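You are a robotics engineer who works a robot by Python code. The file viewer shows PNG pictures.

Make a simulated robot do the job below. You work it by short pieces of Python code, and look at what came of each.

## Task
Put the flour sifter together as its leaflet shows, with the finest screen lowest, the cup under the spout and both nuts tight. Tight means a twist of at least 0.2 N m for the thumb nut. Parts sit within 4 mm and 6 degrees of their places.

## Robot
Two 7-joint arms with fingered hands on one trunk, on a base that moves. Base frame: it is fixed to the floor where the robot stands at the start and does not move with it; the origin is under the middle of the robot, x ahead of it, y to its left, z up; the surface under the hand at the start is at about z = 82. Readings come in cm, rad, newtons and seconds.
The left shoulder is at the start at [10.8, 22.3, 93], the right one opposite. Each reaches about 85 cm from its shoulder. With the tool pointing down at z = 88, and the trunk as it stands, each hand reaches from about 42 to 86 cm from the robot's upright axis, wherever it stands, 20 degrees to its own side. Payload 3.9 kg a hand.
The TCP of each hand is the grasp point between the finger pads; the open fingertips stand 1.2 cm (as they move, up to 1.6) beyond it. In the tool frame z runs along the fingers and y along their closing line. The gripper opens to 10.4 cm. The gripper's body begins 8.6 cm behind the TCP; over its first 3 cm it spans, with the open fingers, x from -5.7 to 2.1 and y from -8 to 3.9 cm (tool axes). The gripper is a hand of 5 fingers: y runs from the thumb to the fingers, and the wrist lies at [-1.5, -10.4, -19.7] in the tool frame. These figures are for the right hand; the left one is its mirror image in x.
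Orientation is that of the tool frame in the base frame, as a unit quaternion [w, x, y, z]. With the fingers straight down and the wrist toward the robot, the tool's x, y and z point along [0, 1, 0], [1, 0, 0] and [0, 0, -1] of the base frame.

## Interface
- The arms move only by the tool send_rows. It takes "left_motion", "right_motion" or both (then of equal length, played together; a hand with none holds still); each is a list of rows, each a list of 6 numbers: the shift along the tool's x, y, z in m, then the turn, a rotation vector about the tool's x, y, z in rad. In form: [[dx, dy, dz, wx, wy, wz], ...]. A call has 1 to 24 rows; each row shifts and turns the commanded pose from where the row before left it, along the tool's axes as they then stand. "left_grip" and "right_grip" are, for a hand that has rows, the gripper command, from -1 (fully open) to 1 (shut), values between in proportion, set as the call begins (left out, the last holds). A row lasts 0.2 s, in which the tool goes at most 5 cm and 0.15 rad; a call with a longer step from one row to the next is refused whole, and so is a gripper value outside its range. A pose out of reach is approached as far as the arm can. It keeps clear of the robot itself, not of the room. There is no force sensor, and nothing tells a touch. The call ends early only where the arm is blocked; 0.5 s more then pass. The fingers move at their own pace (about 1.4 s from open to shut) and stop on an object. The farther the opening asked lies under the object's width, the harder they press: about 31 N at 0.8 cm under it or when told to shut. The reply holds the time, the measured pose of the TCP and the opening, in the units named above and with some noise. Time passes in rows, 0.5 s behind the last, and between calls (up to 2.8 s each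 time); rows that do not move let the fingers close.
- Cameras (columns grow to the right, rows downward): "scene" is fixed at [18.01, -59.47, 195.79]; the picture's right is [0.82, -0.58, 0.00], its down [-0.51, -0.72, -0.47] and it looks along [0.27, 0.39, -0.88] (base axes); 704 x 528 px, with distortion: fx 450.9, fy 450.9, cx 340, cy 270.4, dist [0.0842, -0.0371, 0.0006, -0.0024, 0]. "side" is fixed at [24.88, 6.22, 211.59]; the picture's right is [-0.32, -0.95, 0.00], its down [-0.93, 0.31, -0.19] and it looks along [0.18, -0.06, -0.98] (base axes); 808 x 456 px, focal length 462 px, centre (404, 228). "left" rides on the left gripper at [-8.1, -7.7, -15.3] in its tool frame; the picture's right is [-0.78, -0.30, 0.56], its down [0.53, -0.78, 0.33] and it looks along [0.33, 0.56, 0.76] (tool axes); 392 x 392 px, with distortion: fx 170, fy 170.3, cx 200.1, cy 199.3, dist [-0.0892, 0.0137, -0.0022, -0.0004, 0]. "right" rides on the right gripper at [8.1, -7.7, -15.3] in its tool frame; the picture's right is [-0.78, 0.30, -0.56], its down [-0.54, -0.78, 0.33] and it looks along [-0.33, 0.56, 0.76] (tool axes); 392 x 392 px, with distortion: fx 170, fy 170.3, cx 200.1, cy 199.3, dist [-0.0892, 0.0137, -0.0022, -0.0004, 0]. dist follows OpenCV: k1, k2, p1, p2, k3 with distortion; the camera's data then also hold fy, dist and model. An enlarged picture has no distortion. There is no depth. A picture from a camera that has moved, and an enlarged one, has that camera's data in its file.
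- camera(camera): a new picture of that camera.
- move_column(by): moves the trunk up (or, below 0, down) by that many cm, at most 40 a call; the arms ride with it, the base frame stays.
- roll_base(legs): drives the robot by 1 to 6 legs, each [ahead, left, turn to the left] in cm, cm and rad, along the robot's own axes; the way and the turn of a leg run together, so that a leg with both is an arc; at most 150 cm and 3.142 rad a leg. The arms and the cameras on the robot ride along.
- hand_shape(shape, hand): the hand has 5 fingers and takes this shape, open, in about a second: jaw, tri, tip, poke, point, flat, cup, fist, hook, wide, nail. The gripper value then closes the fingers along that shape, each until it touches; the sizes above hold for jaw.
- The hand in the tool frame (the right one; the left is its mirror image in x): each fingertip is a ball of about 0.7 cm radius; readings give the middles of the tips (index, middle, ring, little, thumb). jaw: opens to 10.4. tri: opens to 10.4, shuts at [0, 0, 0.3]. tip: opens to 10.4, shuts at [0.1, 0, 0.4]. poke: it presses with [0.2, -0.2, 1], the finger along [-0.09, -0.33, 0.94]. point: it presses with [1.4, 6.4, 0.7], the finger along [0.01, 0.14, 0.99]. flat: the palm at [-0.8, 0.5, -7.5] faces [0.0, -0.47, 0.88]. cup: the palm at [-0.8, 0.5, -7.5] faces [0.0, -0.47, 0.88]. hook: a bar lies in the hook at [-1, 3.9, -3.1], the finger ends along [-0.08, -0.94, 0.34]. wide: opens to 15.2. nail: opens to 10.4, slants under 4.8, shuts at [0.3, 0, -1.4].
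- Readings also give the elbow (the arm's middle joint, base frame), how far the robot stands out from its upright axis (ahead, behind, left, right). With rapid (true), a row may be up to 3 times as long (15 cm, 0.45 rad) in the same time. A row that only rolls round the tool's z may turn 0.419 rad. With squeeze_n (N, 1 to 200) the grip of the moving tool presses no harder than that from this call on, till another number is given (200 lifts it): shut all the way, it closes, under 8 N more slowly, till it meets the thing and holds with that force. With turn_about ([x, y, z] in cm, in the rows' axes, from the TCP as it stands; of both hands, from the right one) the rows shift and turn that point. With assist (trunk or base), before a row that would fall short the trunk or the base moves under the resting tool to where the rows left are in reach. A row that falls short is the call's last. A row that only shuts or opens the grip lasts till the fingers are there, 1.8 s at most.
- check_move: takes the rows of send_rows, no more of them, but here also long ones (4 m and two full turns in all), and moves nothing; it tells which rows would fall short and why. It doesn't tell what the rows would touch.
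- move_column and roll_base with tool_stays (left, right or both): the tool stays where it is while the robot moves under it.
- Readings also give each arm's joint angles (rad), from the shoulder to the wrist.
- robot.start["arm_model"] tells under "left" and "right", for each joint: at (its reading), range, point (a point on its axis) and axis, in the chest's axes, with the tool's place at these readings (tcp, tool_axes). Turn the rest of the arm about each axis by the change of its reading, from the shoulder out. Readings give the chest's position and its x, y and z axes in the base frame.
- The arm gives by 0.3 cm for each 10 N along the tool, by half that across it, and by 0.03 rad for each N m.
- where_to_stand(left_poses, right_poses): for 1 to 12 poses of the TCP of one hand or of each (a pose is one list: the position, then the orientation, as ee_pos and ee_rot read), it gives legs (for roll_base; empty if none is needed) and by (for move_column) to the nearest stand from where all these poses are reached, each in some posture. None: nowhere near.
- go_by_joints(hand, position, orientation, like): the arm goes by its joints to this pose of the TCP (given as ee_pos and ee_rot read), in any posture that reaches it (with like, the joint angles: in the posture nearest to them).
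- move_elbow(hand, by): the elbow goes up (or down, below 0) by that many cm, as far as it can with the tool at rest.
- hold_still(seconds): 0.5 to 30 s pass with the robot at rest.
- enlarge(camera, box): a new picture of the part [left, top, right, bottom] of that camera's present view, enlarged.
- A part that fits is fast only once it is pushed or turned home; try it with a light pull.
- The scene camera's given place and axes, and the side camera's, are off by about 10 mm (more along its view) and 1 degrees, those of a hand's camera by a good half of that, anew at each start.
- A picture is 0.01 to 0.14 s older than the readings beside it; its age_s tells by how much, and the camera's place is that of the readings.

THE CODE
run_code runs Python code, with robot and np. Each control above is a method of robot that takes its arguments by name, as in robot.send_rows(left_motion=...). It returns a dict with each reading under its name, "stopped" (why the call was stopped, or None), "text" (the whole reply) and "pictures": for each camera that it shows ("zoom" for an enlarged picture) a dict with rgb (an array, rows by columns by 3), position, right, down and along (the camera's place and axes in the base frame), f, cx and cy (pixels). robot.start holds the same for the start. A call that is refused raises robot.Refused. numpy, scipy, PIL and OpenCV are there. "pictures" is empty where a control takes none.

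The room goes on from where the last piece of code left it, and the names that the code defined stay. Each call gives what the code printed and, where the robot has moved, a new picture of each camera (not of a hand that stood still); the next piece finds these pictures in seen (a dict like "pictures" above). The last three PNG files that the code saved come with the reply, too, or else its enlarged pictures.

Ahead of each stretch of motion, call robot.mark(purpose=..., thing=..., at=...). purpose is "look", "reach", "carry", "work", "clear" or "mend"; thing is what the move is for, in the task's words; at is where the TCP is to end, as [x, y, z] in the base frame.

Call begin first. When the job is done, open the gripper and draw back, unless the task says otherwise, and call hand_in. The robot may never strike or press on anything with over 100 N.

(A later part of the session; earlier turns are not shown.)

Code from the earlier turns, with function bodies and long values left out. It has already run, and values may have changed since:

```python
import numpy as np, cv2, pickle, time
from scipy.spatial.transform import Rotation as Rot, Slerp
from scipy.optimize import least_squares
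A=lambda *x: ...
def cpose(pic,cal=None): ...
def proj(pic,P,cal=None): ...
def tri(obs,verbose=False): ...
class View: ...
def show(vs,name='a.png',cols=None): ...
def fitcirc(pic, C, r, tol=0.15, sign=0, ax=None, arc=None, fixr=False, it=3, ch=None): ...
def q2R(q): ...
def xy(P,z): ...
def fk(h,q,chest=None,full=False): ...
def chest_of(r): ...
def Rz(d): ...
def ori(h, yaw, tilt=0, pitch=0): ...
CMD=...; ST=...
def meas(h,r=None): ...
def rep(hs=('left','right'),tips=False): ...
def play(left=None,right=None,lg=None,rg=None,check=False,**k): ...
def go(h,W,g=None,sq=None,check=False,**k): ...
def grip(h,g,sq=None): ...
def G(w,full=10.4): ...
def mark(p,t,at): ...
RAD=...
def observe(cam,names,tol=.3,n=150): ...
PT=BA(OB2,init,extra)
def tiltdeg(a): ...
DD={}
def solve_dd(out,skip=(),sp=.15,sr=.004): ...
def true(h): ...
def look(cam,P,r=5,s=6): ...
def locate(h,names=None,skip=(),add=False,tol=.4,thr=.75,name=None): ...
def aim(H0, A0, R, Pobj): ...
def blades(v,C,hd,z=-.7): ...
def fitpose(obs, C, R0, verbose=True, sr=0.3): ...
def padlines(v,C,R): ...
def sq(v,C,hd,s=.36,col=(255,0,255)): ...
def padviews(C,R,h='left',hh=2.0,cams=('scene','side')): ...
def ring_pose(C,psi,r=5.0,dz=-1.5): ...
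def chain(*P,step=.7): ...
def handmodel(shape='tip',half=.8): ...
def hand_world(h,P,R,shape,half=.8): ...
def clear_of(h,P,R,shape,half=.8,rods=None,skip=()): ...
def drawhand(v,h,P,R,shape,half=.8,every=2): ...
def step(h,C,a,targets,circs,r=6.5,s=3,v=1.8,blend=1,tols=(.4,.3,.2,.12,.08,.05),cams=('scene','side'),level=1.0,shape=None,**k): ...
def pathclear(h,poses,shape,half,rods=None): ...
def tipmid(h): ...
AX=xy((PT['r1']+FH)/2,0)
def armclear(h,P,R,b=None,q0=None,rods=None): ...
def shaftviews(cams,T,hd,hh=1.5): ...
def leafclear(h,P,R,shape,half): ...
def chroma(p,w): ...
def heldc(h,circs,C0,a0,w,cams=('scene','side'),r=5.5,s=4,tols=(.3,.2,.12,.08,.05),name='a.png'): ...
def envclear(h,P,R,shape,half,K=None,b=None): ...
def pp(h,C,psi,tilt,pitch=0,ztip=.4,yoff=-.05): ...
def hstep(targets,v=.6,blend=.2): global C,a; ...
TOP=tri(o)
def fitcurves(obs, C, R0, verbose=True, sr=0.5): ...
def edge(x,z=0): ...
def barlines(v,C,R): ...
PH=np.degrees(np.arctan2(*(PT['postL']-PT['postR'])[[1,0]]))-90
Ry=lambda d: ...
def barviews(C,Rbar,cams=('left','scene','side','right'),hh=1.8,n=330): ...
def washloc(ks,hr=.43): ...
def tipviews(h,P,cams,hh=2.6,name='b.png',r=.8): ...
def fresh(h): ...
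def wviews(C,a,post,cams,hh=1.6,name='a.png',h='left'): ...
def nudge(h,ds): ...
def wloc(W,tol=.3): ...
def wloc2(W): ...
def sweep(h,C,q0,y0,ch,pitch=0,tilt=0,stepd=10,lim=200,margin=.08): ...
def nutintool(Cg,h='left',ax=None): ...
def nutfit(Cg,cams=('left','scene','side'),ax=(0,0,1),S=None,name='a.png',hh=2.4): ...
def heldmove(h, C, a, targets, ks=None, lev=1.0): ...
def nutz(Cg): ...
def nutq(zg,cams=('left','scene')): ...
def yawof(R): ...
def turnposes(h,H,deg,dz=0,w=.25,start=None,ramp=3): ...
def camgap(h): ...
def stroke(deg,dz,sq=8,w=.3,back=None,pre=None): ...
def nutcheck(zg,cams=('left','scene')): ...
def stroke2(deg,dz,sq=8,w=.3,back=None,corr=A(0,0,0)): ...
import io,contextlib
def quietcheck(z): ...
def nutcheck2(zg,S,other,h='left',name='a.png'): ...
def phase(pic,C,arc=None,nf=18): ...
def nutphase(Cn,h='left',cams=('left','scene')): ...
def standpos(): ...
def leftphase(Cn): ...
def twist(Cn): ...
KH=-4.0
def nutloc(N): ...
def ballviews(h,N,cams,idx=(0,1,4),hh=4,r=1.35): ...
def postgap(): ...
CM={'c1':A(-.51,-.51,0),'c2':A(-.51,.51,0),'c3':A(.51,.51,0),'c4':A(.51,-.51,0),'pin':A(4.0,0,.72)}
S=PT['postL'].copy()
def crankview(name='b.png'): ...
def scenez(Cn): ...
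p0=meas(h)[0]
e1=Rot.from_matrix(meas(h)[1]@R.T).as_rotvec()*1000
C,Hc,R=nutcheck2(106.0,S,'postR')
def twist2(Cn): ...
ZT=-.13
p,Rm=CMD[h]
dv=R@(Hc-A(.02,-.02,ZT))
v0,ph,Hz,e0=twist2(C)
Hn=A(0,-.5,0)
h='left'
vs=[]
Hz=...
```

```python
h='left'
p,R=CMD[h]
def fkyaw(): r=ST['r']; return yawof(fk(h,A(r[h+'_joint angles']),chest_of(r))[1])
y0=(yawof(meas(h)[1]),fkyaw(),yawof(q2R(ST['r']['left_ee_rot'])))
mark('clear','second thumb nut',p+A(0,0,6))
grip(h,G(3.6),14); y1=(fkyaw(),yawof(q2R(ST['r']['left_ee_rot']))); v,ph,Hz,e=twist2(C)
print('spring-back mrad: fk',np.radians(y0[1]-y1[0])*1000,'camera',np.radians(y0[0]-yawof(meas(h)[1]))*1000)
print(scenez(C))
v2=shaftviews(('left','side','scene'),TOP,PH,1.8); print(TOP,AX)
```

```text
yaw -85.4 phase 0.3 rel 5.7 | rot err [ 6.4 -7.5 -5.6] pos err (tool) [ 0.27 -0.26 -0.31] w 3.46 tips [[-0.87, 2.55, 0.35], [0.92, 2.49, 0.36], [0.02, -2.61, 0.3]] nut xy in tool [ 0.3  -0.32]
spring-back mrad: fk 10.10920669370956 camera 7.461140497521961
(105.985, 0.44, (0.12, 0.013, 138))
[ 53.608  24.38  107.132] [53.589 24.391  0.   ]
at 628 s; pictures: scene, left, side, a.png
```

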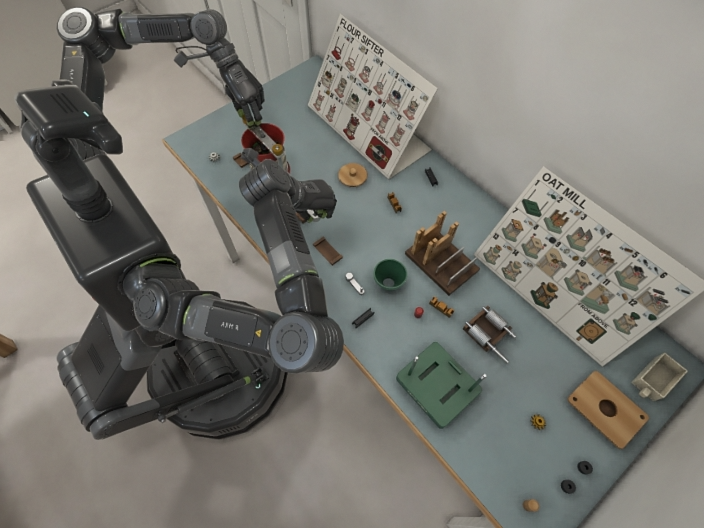

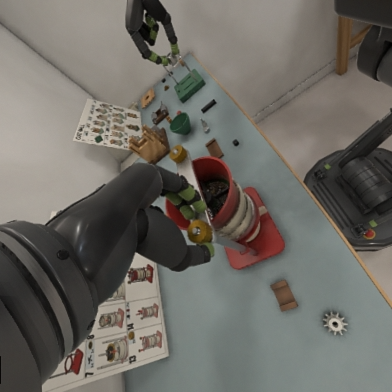

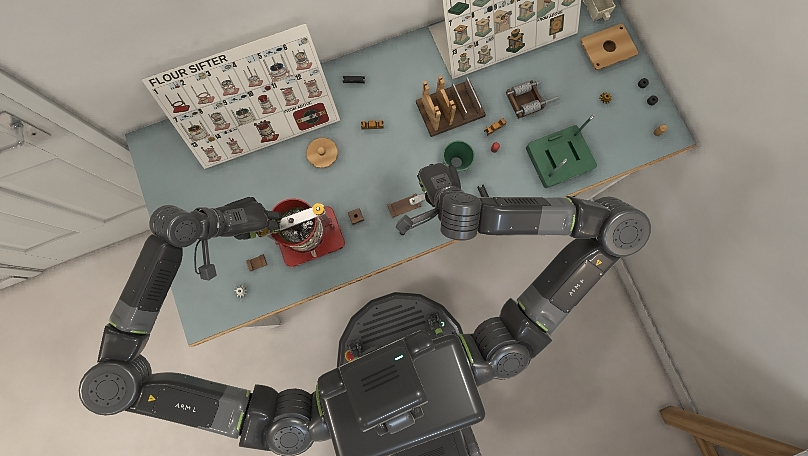

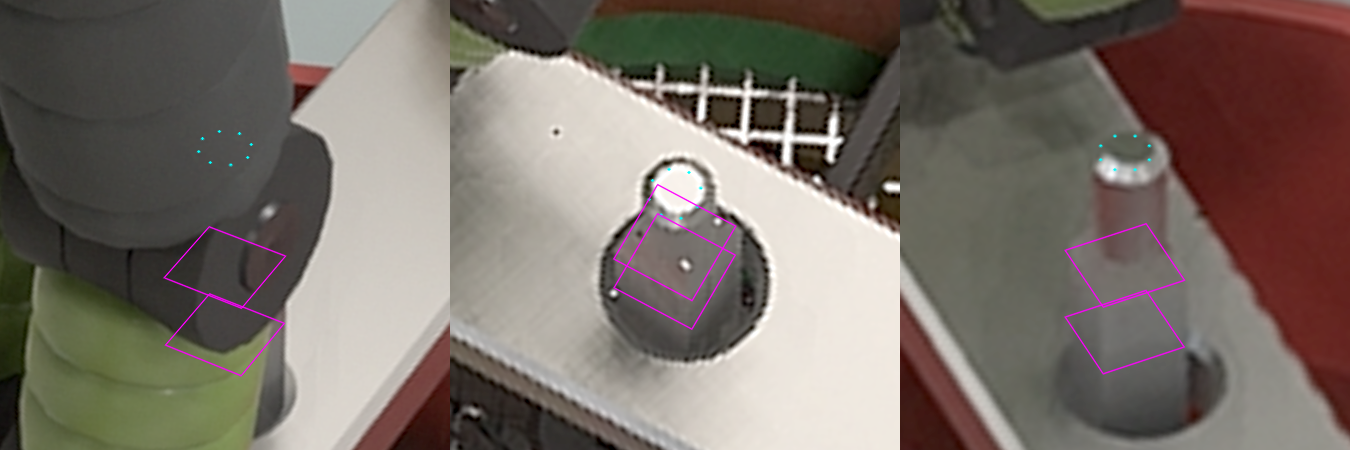

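```python
h='left'; PT['nutL']=xy(S,106.0)
p,R=CMD[h]
mark('clear','second thumb nut',A(54,46,112))
go(h,[(p+A(0,0,3.5),R),(A(54,38,111.5),ori(h,-68)),(A(54,46,112),ori(h,-55))],v=3,blend=2); rep()
fresh(h); locate(h,['postL','postR','cap'])
pics=[look(c,TOP,2.5,6) for c in('left','side','scene')]
ob=[]
for pc in pics:
    f=fitcirc(pc,TOP+A(.03,0,0),.21,.07); print(f); ob.append((pc,proj(pc,f[0])))
TOPn=tri(ob,True)
v2=[]
for pc in pics:
    v=View(pc,TOPn+A(0,0,-1.3),1.8,600,'cam',1.4); v.circ(TOPn,.21,dots=8); v2.append(v)
show(v2,'a.png')
```

```text
left [ 54.17  46.33 112.31] err [0.17 0.33 0.31] [ 6.3 -0.1 -7.8] w 3.46 q [ 2.34  1.21 -1.89  1.58  2.17 -1.36 -0.58] elbow [ 22.  64. 122.]
right [ 48.56  -8.17 110.02] err [ 0.11 -0.01  0.09] [ 0.  -0.  -2.8] w 1.6 q [ 2.29  1.   -1.68  2.26 -1.65  1.52 -1.85] elbow [ 28. -37. 125.]
t 630.8 base [8.78, 11.26, 0.006] chest [7.99, 11.5, 113.94]
fresh left [ 54.13  46.13 112.17] moved [-0.04 -0.2  -0.14]
left dd [0.06 0.05 0.07] [-1.4 -1.6  0.2] tcp off [0.09 0.03 0.09] {'postL': 0.0, 'postR': 0.0}
(array([ 53.677,  24.343, 107.132]), np.float64(0.20625004410120706), 0.010853243649597515, 0.6833333333333333)
(array([ 53.662,  24.377, 107.132]), np.float64(0.20598010372889738), 0.0037613567540635486, 0.9166666666666666)
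(array([ 53.623,  24.332, 107.132]), np.float64(0.30252966716957663), 0.00813004386039735, 0.7916666666666666)
tri [ 53.654  24.362 107.13 ] miss [0.022 0.017 0.031]
at 631 s; pictures: scene, left, side, a.png
```

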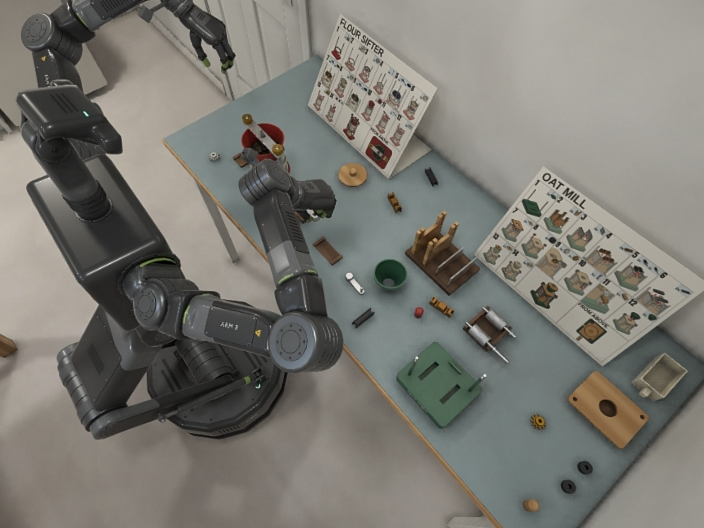

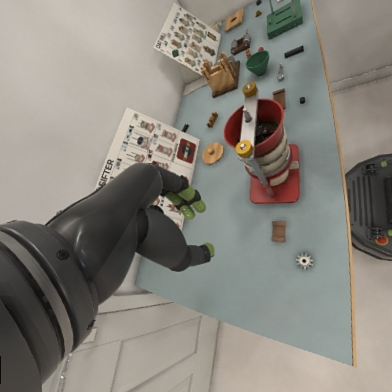

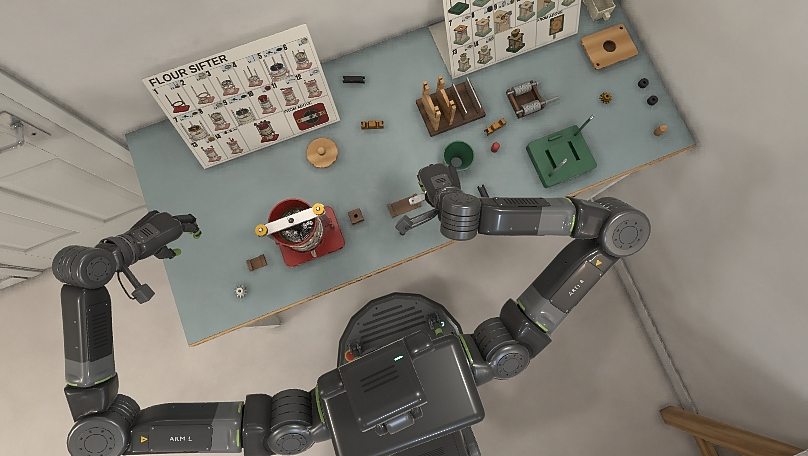

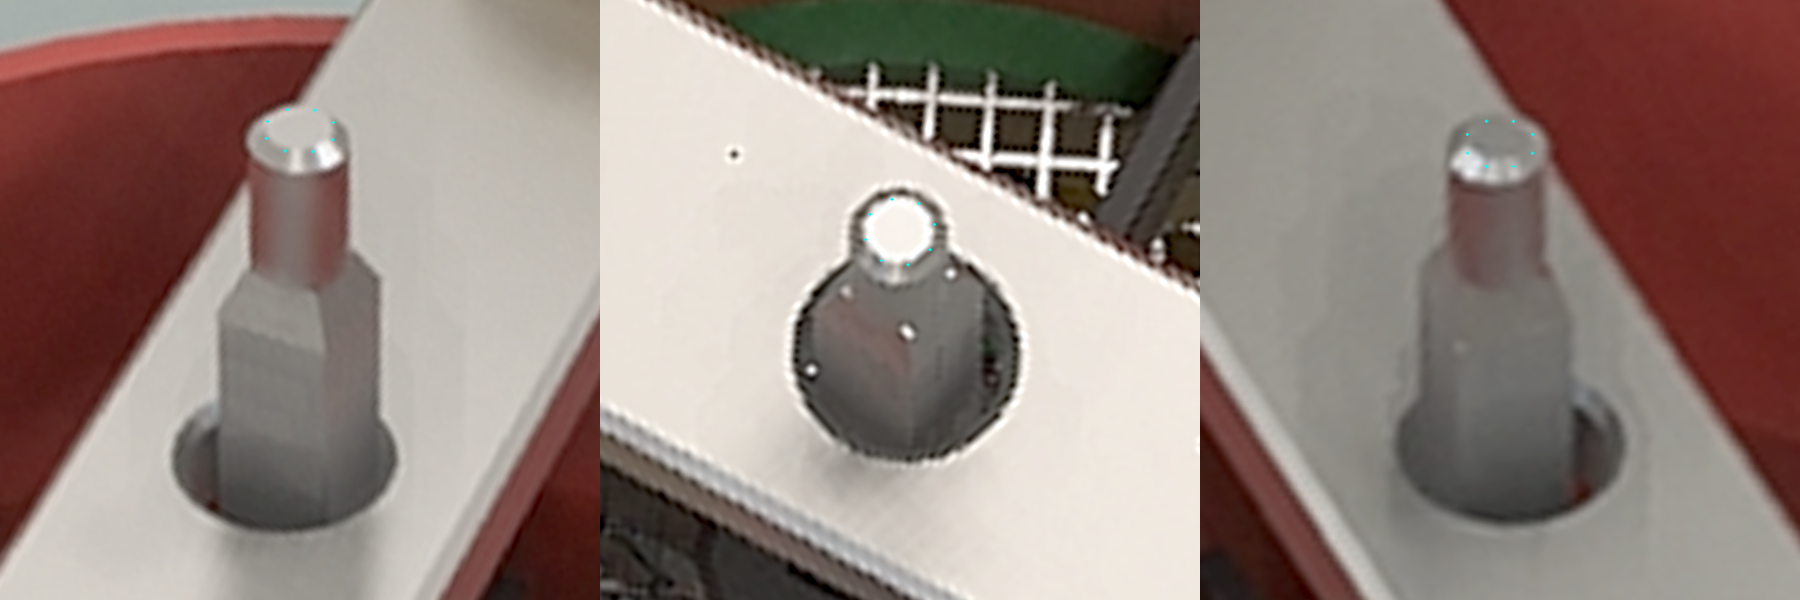

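```python
TOP=A(53.655,24.37,107.13); SH=-4.3; PT['shaft']=TOP.copy()
vk=crankview('a.png')
p,R=meas('right'); Kg=p+R@A(.1,.1,0); Rk0=R@ori('right',-100).T@Rz(KH)
for k in CM: print(k,vk.uv(Kg+Rk0@CM[k]))
```

```text
[[0.79, 1.58, 0.3], [-0.94, 1.37, 0.4], [-0.02, -1.64, 0.33]]
c1 [512.083 233.299]
c2 [594.624 292.206]
c3 [522.623 358.686]
c4 [439.772 297.294]
pin [202.79  530.872]
at 631 s; pictures: a.png
```

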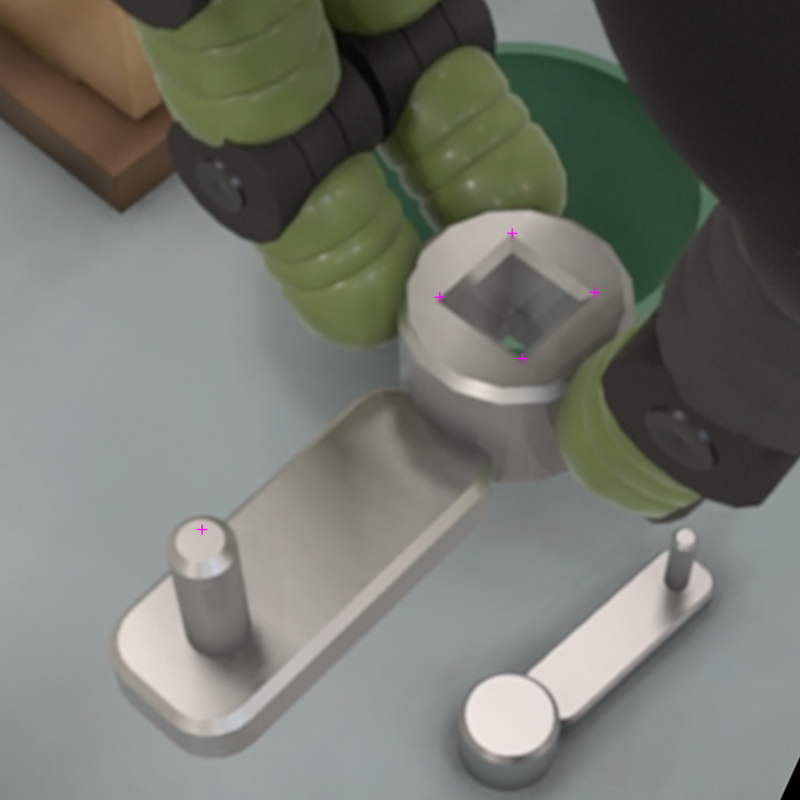

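```python
h='right'
CMD[h]=meas(h); Hk=A(.08,.08,.02)
Rg=ori(h,-10); Pg=TOP+A(0,0,2.0)-Rg@Hk
WP=[(A(52,12,111.5),ori(h,-6)),(Pg+A(0,-.5,1.6),Rg),(Pg,Rg)]
print(go(h,WP+[(Pg-A(0,0,3.1),Rg)],check=True)[:50]); print(clear_of(h,Pg-A(0,0,3.1),Rg,'tri',1.6,rods={'L':(PT['postL'],1.35),'R':(PT['postR'],1.35)}))
mark('carry','crank',Pg-A(0,0,3.1))
go(h,WP,v=3.2,blend=2); rep([h],True); fresh(h)
locate(h,['postL','postR','cap']); locate('left',['postL','postR','cap'])
p,R=true(h); Kg=p+R@Hk; Rk=R@ori('right',-100).T@Rz(KH)
KV=[View(look(c,Kg+Rk@A(1.6,0,-1),5,6),Kg+Rk@A(1.5,0,-1),3.6,800,'cam',1.3) for c in('right','left','side','scene')]
for v in KV:
    for k in CM: v.mark(Kg+Rk@CM[k])
    v.circ(TOP,.21,(255,255,0),dots=8)
    print({k:np.round(v.uv(Kg+Rk@CM[k])).tolist() for k in CM})
show(KV,'a.png',2)
```

```text
every row is in reach
right fingertips at the last
{'L': (4.7, 'index'), 'R': (3.5, 'ring')}
right [ 53.48  24.35 109.38] err [-0.08  0.04  0.23] [ 4.6  3.9 -4. ] w 1.45 q [ 2.16 -0.09 -1.64  1.48 -1.67  1.6  -1.41] elbow [ 40.  -6. 130.]
  tips [[0.86, 1.46, 0.39], [-0.94, 1.37, 0.4], [-2.56, -0.4, -6.6], [-3.66, -0.69, -7.09], [0.0, -1.57, 0.32]]
t 634.5 base [8.78, 11.26, 0.006] chest [7.86, 11.8, 114.21]
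fresh right [ 53.4   24.21 109.33] moved [-0.08 -0.14 -0.05]
right dd [ 0.01  0.08 -0.01] [ 1.  -0.2  0.4] tcp off [ 0.02  0.1  -0.02] {'postL': 0.0}
left dd [ 0.06 -0.05  0.07] [-1.6 -1.3  0.3] tcp off [ 0.08 -0.07  0.08] {'postL': 0.0}
{'c1': [509.0, 170.0], 'c2': [595.0, 232.0], 'c3': [520.0, 302.0], 'c4': [433.0, 238.0], 'pin': [186.0, 483.0]}
{'c1': [460.0, 182.0], 'c2': [558.0, 214.0], 'c3': [504.0, 270.0], 'c4': [406.0, 238.0], 'pin': [248.0, 398.0]}
{'c1': [613.0, 454.0], 'c2': [543.0, 539.0], 'c3': [453.0, 471.0], 'c4': [523.0, 386.0], 'pin': [181.0, 173.0]}
{'c1': [525.0, 454.0], 'c2': [415.0, 478.0], 'c3': [380.0, 402.0], 'c4': [489.0, 379.0], 'pin': [316.0, 81.0]}
at 635 s; pictures: scene, right, side, a.png
```

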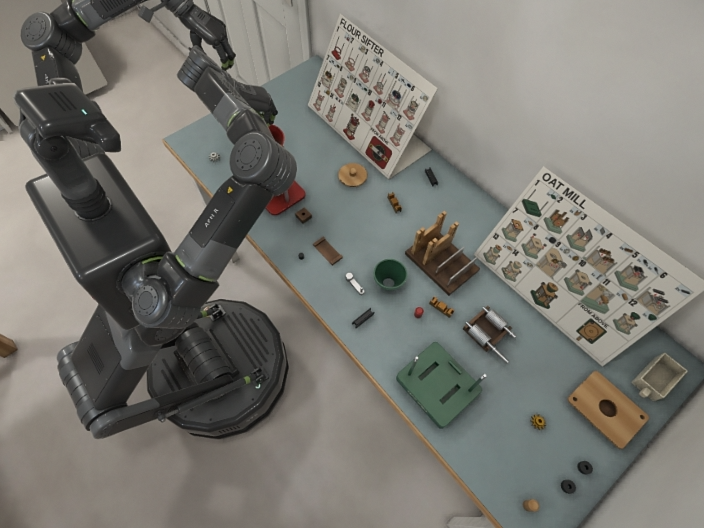

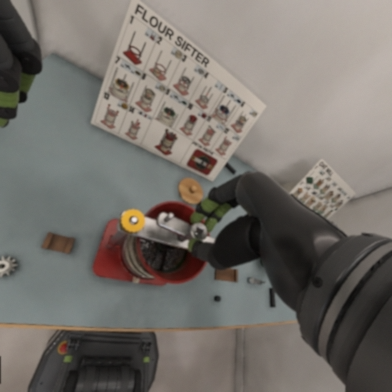

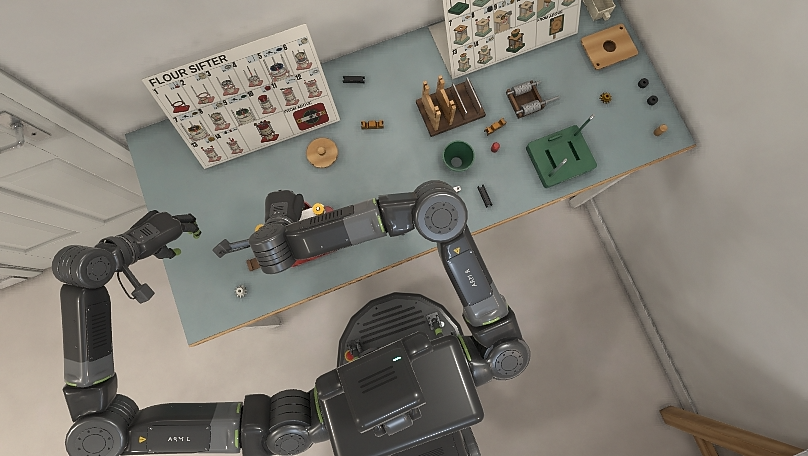

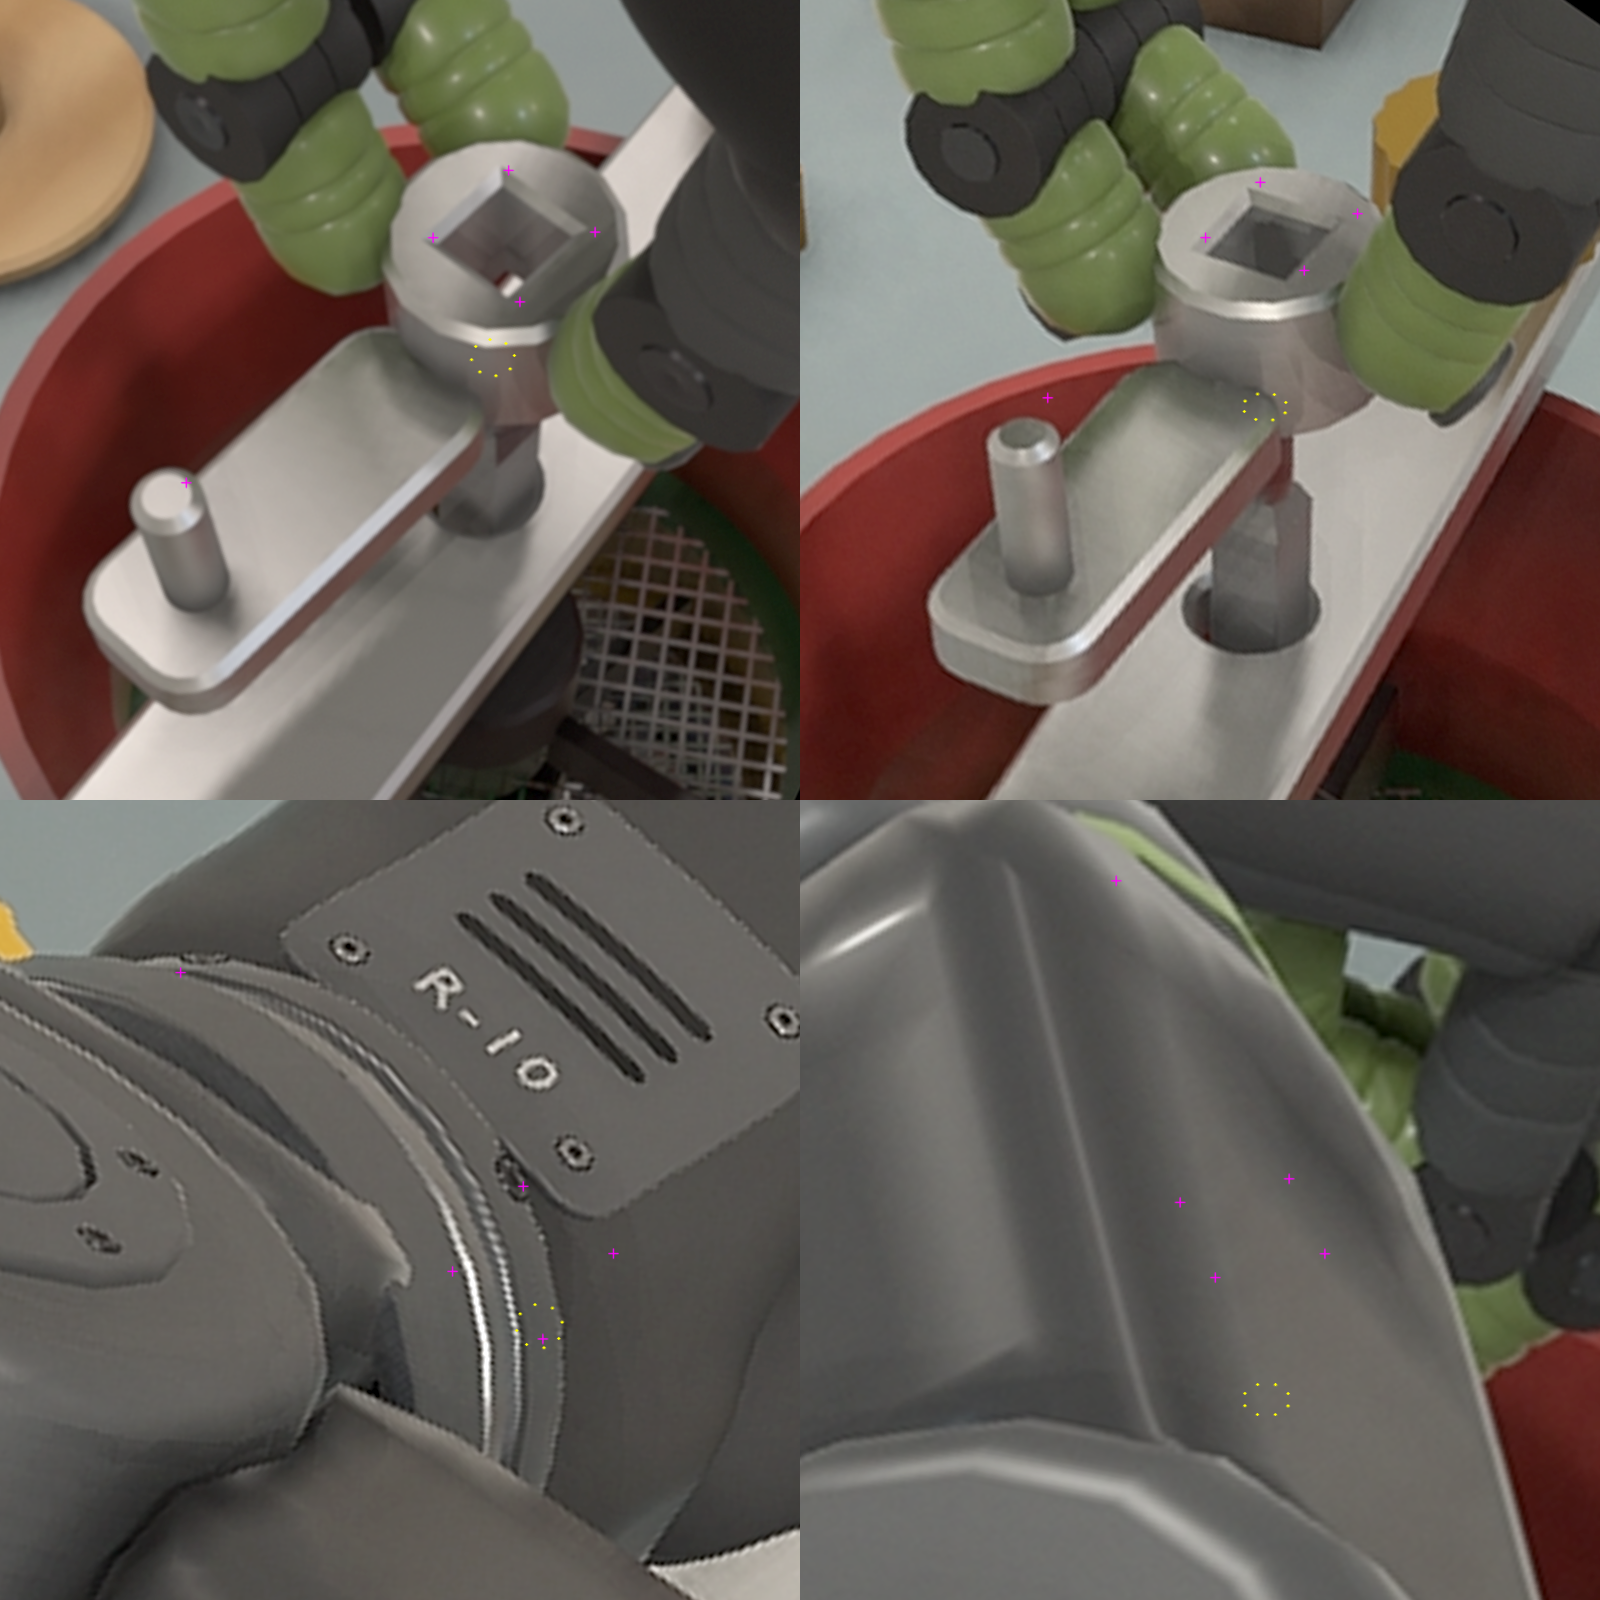

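```python
ob=[]
for pc in pics:
    f=fitcirc(pc,xy(TOP,104.47),.68,.1); print(f); ob.append((pc,proj(pc,f[0])))
BH=tri(ob,True); PT['barM']=BH; RAD['barM']=.68
ob=[]
for pc in pics:
    pc2=look(pc['cam'],PT['nutL'],3,6) if pc['cam']=='left' else None
RAD['nutL']=1.319; RAD['nutR']=1.319; RAD['lid']=RAD.get('lid',1.2); PT['nutL']=A(53.345,31.38,105.98); PT['nutR']=A(54.04,17.39,105.98)
def loc2(h,names=('postL','postR','barM','nutL','nutR')):
    with contextlib.redirect_stdout(io.StringIO()): fresh(h)
    DD.pop(h,None); o,v=observe(h,list(names),.35)
    print({k:(round(x[4],2),round(x[5],2)) for k,x in o.items()})
    good={k:x for k,x in o.items() if x[5]>.4 and abs(x[4]-RAD[k])<.03}
    solve_dd(good); return v
va=loc2('right'); vb=loc2('left'); show(va+vb,'b.png',5)
p,R=true('right'); Kg=p+R@Hk; Rk=R@ori('right',-100).T@Rz(KH)
KV=[View(look(c,Kg+Rk@A(1.6,0,-1),5,6),Kg+Rk@A(1.5,0,-1.3),3.3,950,'cam',1.3) for c in('right','left')]
for v in KV:
    v.circ(TOP,.21,(255,255,0),dots=8).circ(BH,.68,(255,255,0),dots=16)
show(KV,'a.png',2)
```

```text
(array([ 53.788,  24.298, 104.47 ]), np.float64(0.6977525135537096), 0.004037004443160768, 0.7583333333333333)
(array([ 53.761,  24.382, 104.47 ]), np.float64(0.6951589431061781), 0.005036523121379569, 0.8916666666666667)
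(array([ 53.768,  24.474, 104.47 ]), np.float64(0.6979888619052901), 0.00539452639871502, 0.7833333333333333)
tri [ 53.739  24.381 104.558] miss [0.01  0.013 0.011]
{'postL': (np.float64(0.31), 1.0), 'postR': (np.float64(0.2), 0.49), 'barM': (np.float64(0.69), 0.53), 'nutL': (np.float64(1.32), 0.97), 'nutR': (np.float64(1.34), 0.33)}
right dd [ 0.02  0.07 -0.05] [ 1.4 -0.3  1.1] tcp off [ 0.04  0.1  -0.06] {'postL': 0.01, 'barM': 0.01, 'nutL': 0.0}
{'postL': (np.float64(0.3), 0.93), 'postR': (np.float64(1.25), 0.24), 'barM': (np.float64(0.69), 0.7), 'nutL': (np.float64(1.3), 0.85), 'nutR': (np.float64(1.34), 0.26)}
left dd [ 0.05 -0.01  0.09] [-1.7 -1.1 -0.5] tcp off [ 0.07 -0.04  0.11] {'postL': 0.01, 'barM': 0.02, 'nutL': 0.01}
at 635 s; pictures: b.png, a.png
```

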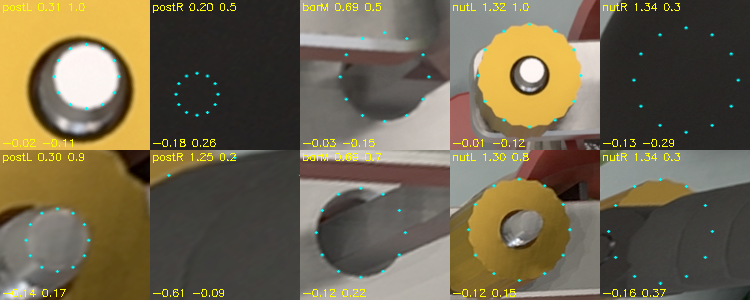

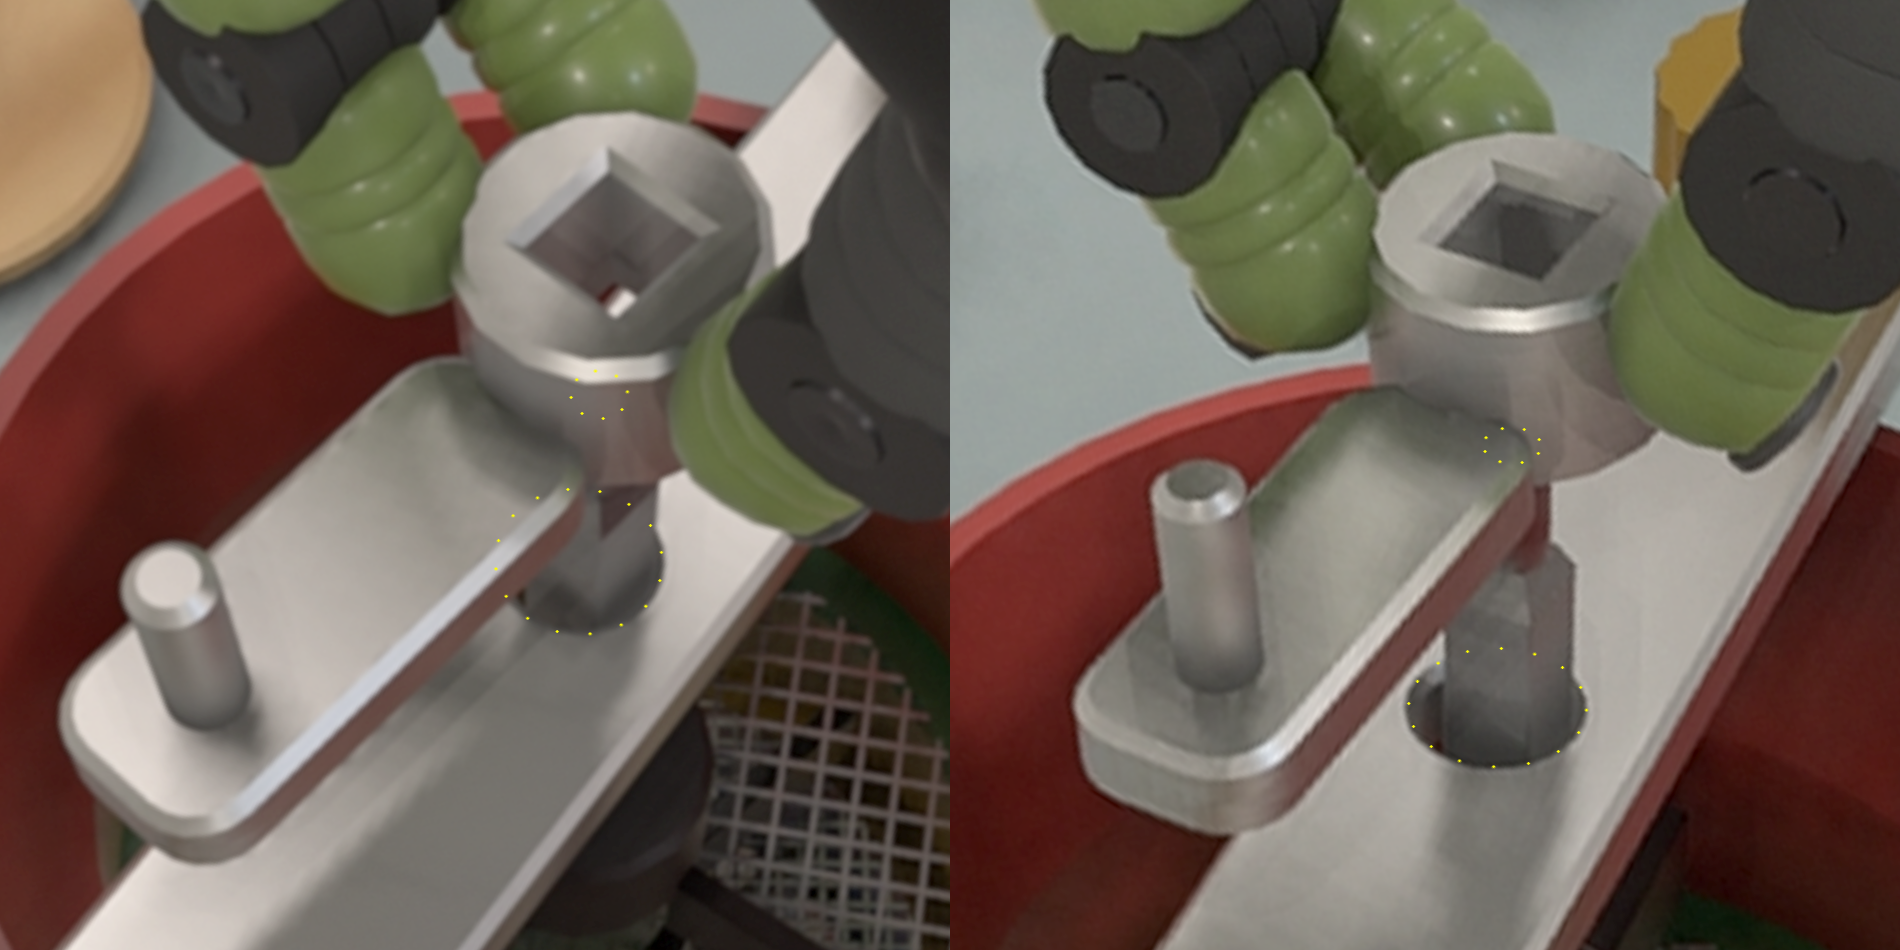

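```python
def crankfit(obs,K0,R0):
    def res(x):
        Rr=Rot.from_rotvec(x[3:]).as_matrix()@R0; r=[]
        for v,pk in obs:
            for k,uv in pk.items(): r+=list((v.uv(x[:3]+Rr@CM[k])-A(uv))/v.k)
        return np.array(r)
    s=least_squares(res,np.r_[K0,0,0,0]); Rr=Rot.from_rotvec(s.x[3:]).as_matrix()@R0
    cov=np.linalg.inv(s.jac.T@s.jac)*.012**2
    print('hub',s.x[:3],'tilt',tiltdeg(Rr[:,2]),'heading %.1f'%np.degrees(np.arctan2(Rr[1,0],Rr[0,0])),'rms %.3f'%np.sqrt(np.mean(s.fun**2)),'sd',np.round(np.sqrt(np.diag(cov))[:3],3),np.round(np.degrees(np.sqrt(np.diag(cov))[3:]),1))
    return s.x[:3],Rr
pk1={'c1':(609,147),'c2':(721,227),'c3':(617,321),'c4':(507,242),'pin':(167,579)}
pk2={'c1':(541,161),'c2':(665,200),'c3':(594,281),'c4':(470,241),'pin':(248,481)}
Kc,Rc=crankfit([(KV[0],pk1),(KV[1],pk2)],Kg,Rk)
print('bottom - tip',Kc-1.5*Rc[:,2]-TOP,'in tool',R.T@(Kc-p))
for v in KV:
    v.circ(Kc-1.5*Rc[:,2],1.1,(255,0,255),ax=Rc[:,2],dots=24).circ(Kc-.1*Rc[:,2],1.1,(0,255,255),ax=Rc[:,2],dots=24)
show(KV,'a.png',2)
```

```text
hub [ 53.641  24.363 109.154] tilt [2.95 4.05] heading 84.7 rms 0.011 sd [0.008 0.012 0.014] [0.2 0.6 0.2]
bottom - tip [-0.091 -0.113  0.53 ] in tool [0.091 0.188 0.109]
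at 635 s; pictures: a.png
```

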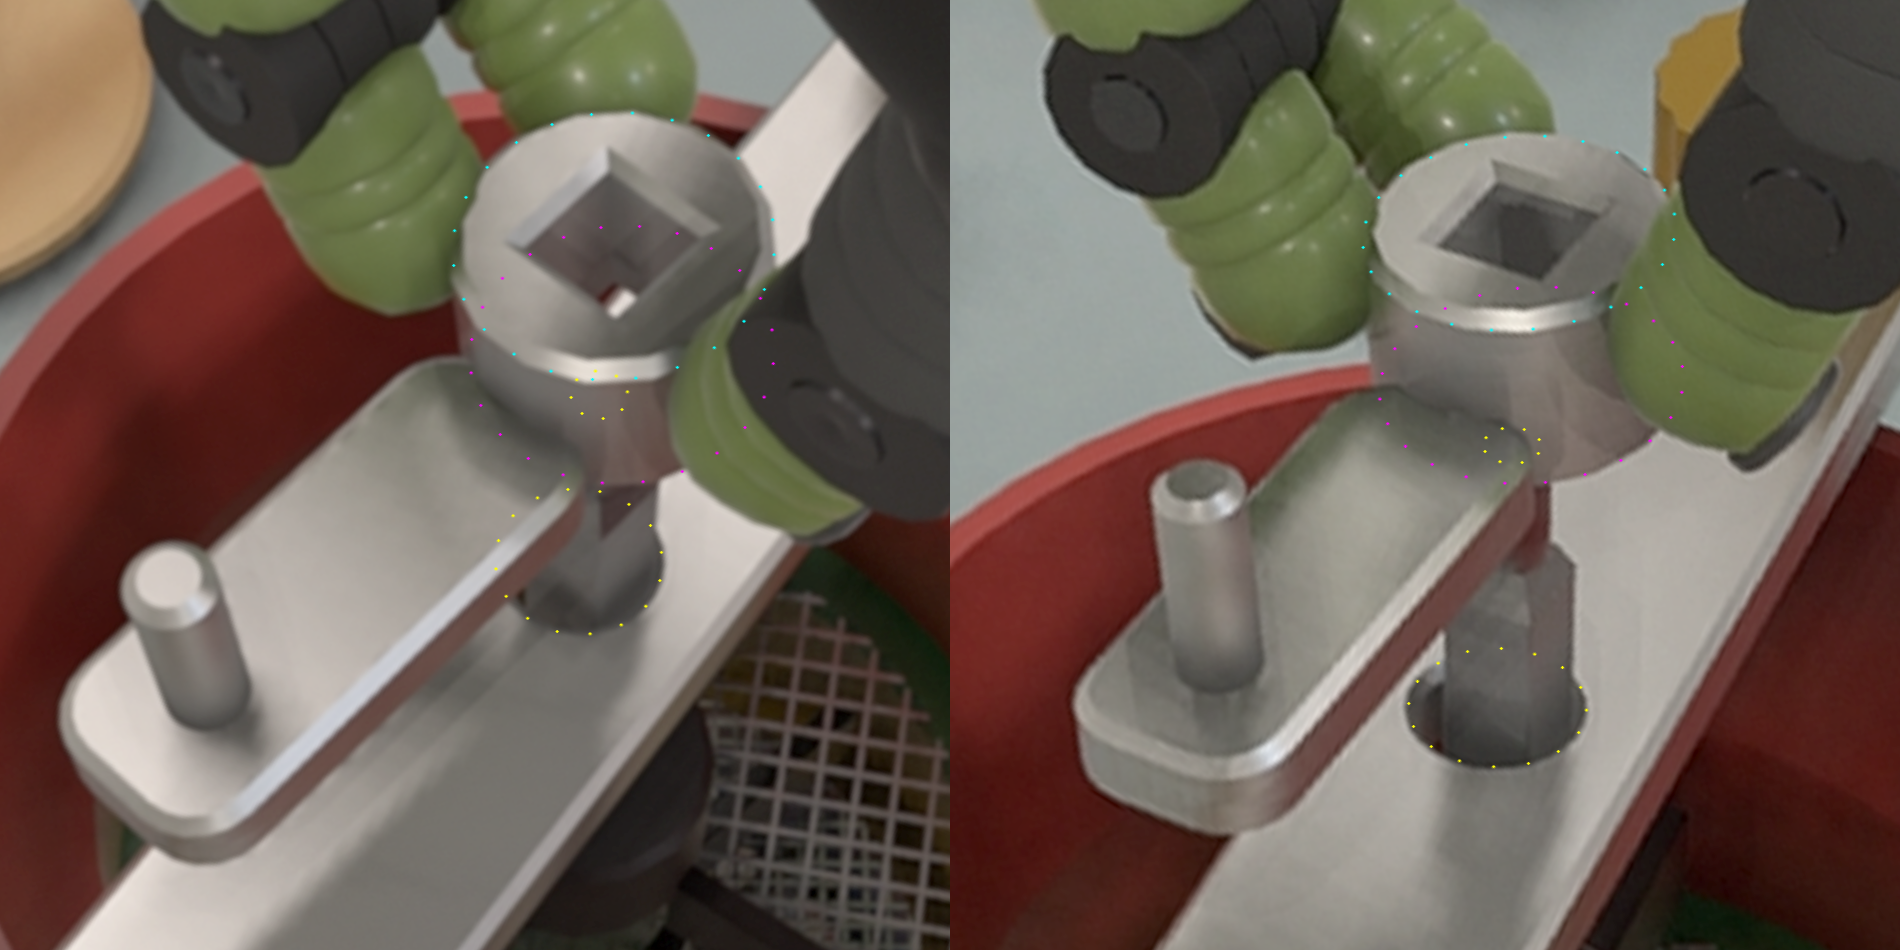

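```python
h='right'
def crankmove(Kc,Rc,targets,hd=85.7,lev=1.):
    pm,Rm=CMD[h]; p,R=true(h); Hh=R.T@(Kc-p); M=Rot.from_rotvec(lev*Rot.from_matrix(Rz(hd)@Rc.T).as_rotvec()).as_matrix(); R2=M@Rm
    return [(pm+Rm@Hh+(A(t)-Kc)-R2@Hh,R2) for t in targets],Hh,R.T@Rc
W,Hh,Rh=crankmove(Kc,Rc,[TOP+A(0,0,1.5+z) for z in(.45,.3,.05,-.25,-.55,-.75)])
pm,Rm=CMD[h]; sl=Slerp([0,1],Rot.from_matrix([Rm,W[0][1]]))
play(right=[(.5*(pm+W[0][0]),sl(.45).as_matrix())]+W); rep([h],True)
def crankviews(Hh,Rh):
    loc2('right'); loc2('left'); p,R=true('right'); Kg=p+R@Hh; Rk=R@Rh
    KV=[View(look(c,Kg+Rk@A(1.6,0,-1),5,6),Kg+Rk@A(1.5,0,-.8),3.3,950,'cam',1.3) for c in('right','left')]
    for v in KV:
        v.circ(TOP,.21,(255,255,0),dots=8).circ(BH,.68,(255,255,0),dots=16)
        for k in CM: v.mark(Kg+Rk@CM[k])
        print({k:np.round(v.uv(Kg+Rk@CM[k])).astype(int).tolist() for k in CM})
    print('predicted',Kg-TOP,tiltdeg(Rk[:,2])); show(KV,'a.png',2); return KV,Kg,Rk
KV,Kg,Rk=crankviews(Hh,Rh)
```

```text
right [ 53.67  24.29 108.04] err [ 0.1  -0.01  0.18] [-1.1  7.8 -1.7] w 1.64 q [ 2.11 -0.04 -1.62  1.59 -1.78  1.57 -1.33] elbow [ 41.  -7. 129.]
  tips [[0.86, 1.46, 0.39], [-1.01, 1.38, 0.34], [-2.56, -0.4, -6.6], [-3.66, -0.69, -7.09], [0.0, -1.57, 0.32]]
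t 636.4 base [8.78, 11.26, 0.006] chest [7.89, 11.79, 114.22]
{'postL': (np.float64(0.31), 1.0), 'postR': (np.float64(0.21), 0.51), 'barM': (np.float64(0.72), 0.4), 'nutL': (np.float64(1.34), 0.96), 'nutR': (np.float64(1.34), 0.53)}
right dd [-0.15 -0.02 -0.  ] [-2.7  1.4 25.1] tcp off [0.03 0.12 0.01] {'postL': 0.0, 'nutL': 0.01, 'nutR': 0.05}
{'postL': (np.float64(0.3), 0.98), 'postR': (np.float64(0.22), 0.6), 'barM': (np.float64(0.69), 0.63), 'nutL': (np.float64(1.31), 0.98), 'nutR': (np.float64(1.26), 0.41)}
left dd [ 0.04 -0.01  0.07] [-1.4 -0.9 -0.2] tcp off [ 0.05 -0.03  0.08] {'postL': 0.01, 'barM': 0.01, 'nutL': 0.01}
{'c1': [651, 212], 'c2': [749, 305], 'c3': [635, 385], 'c4': [539, 288], 'pin': [161, 568]}
{'c1': [548, 210], 'c2': [675, 250], 'c3': [608, 329], 'c4': [479, 286], 'pin': [283, 513]}
predicted [ 0.198 -0.018  0.93 ] [0.3  0.46]
at 636 s; pictures: scene, right, side, a.png
```

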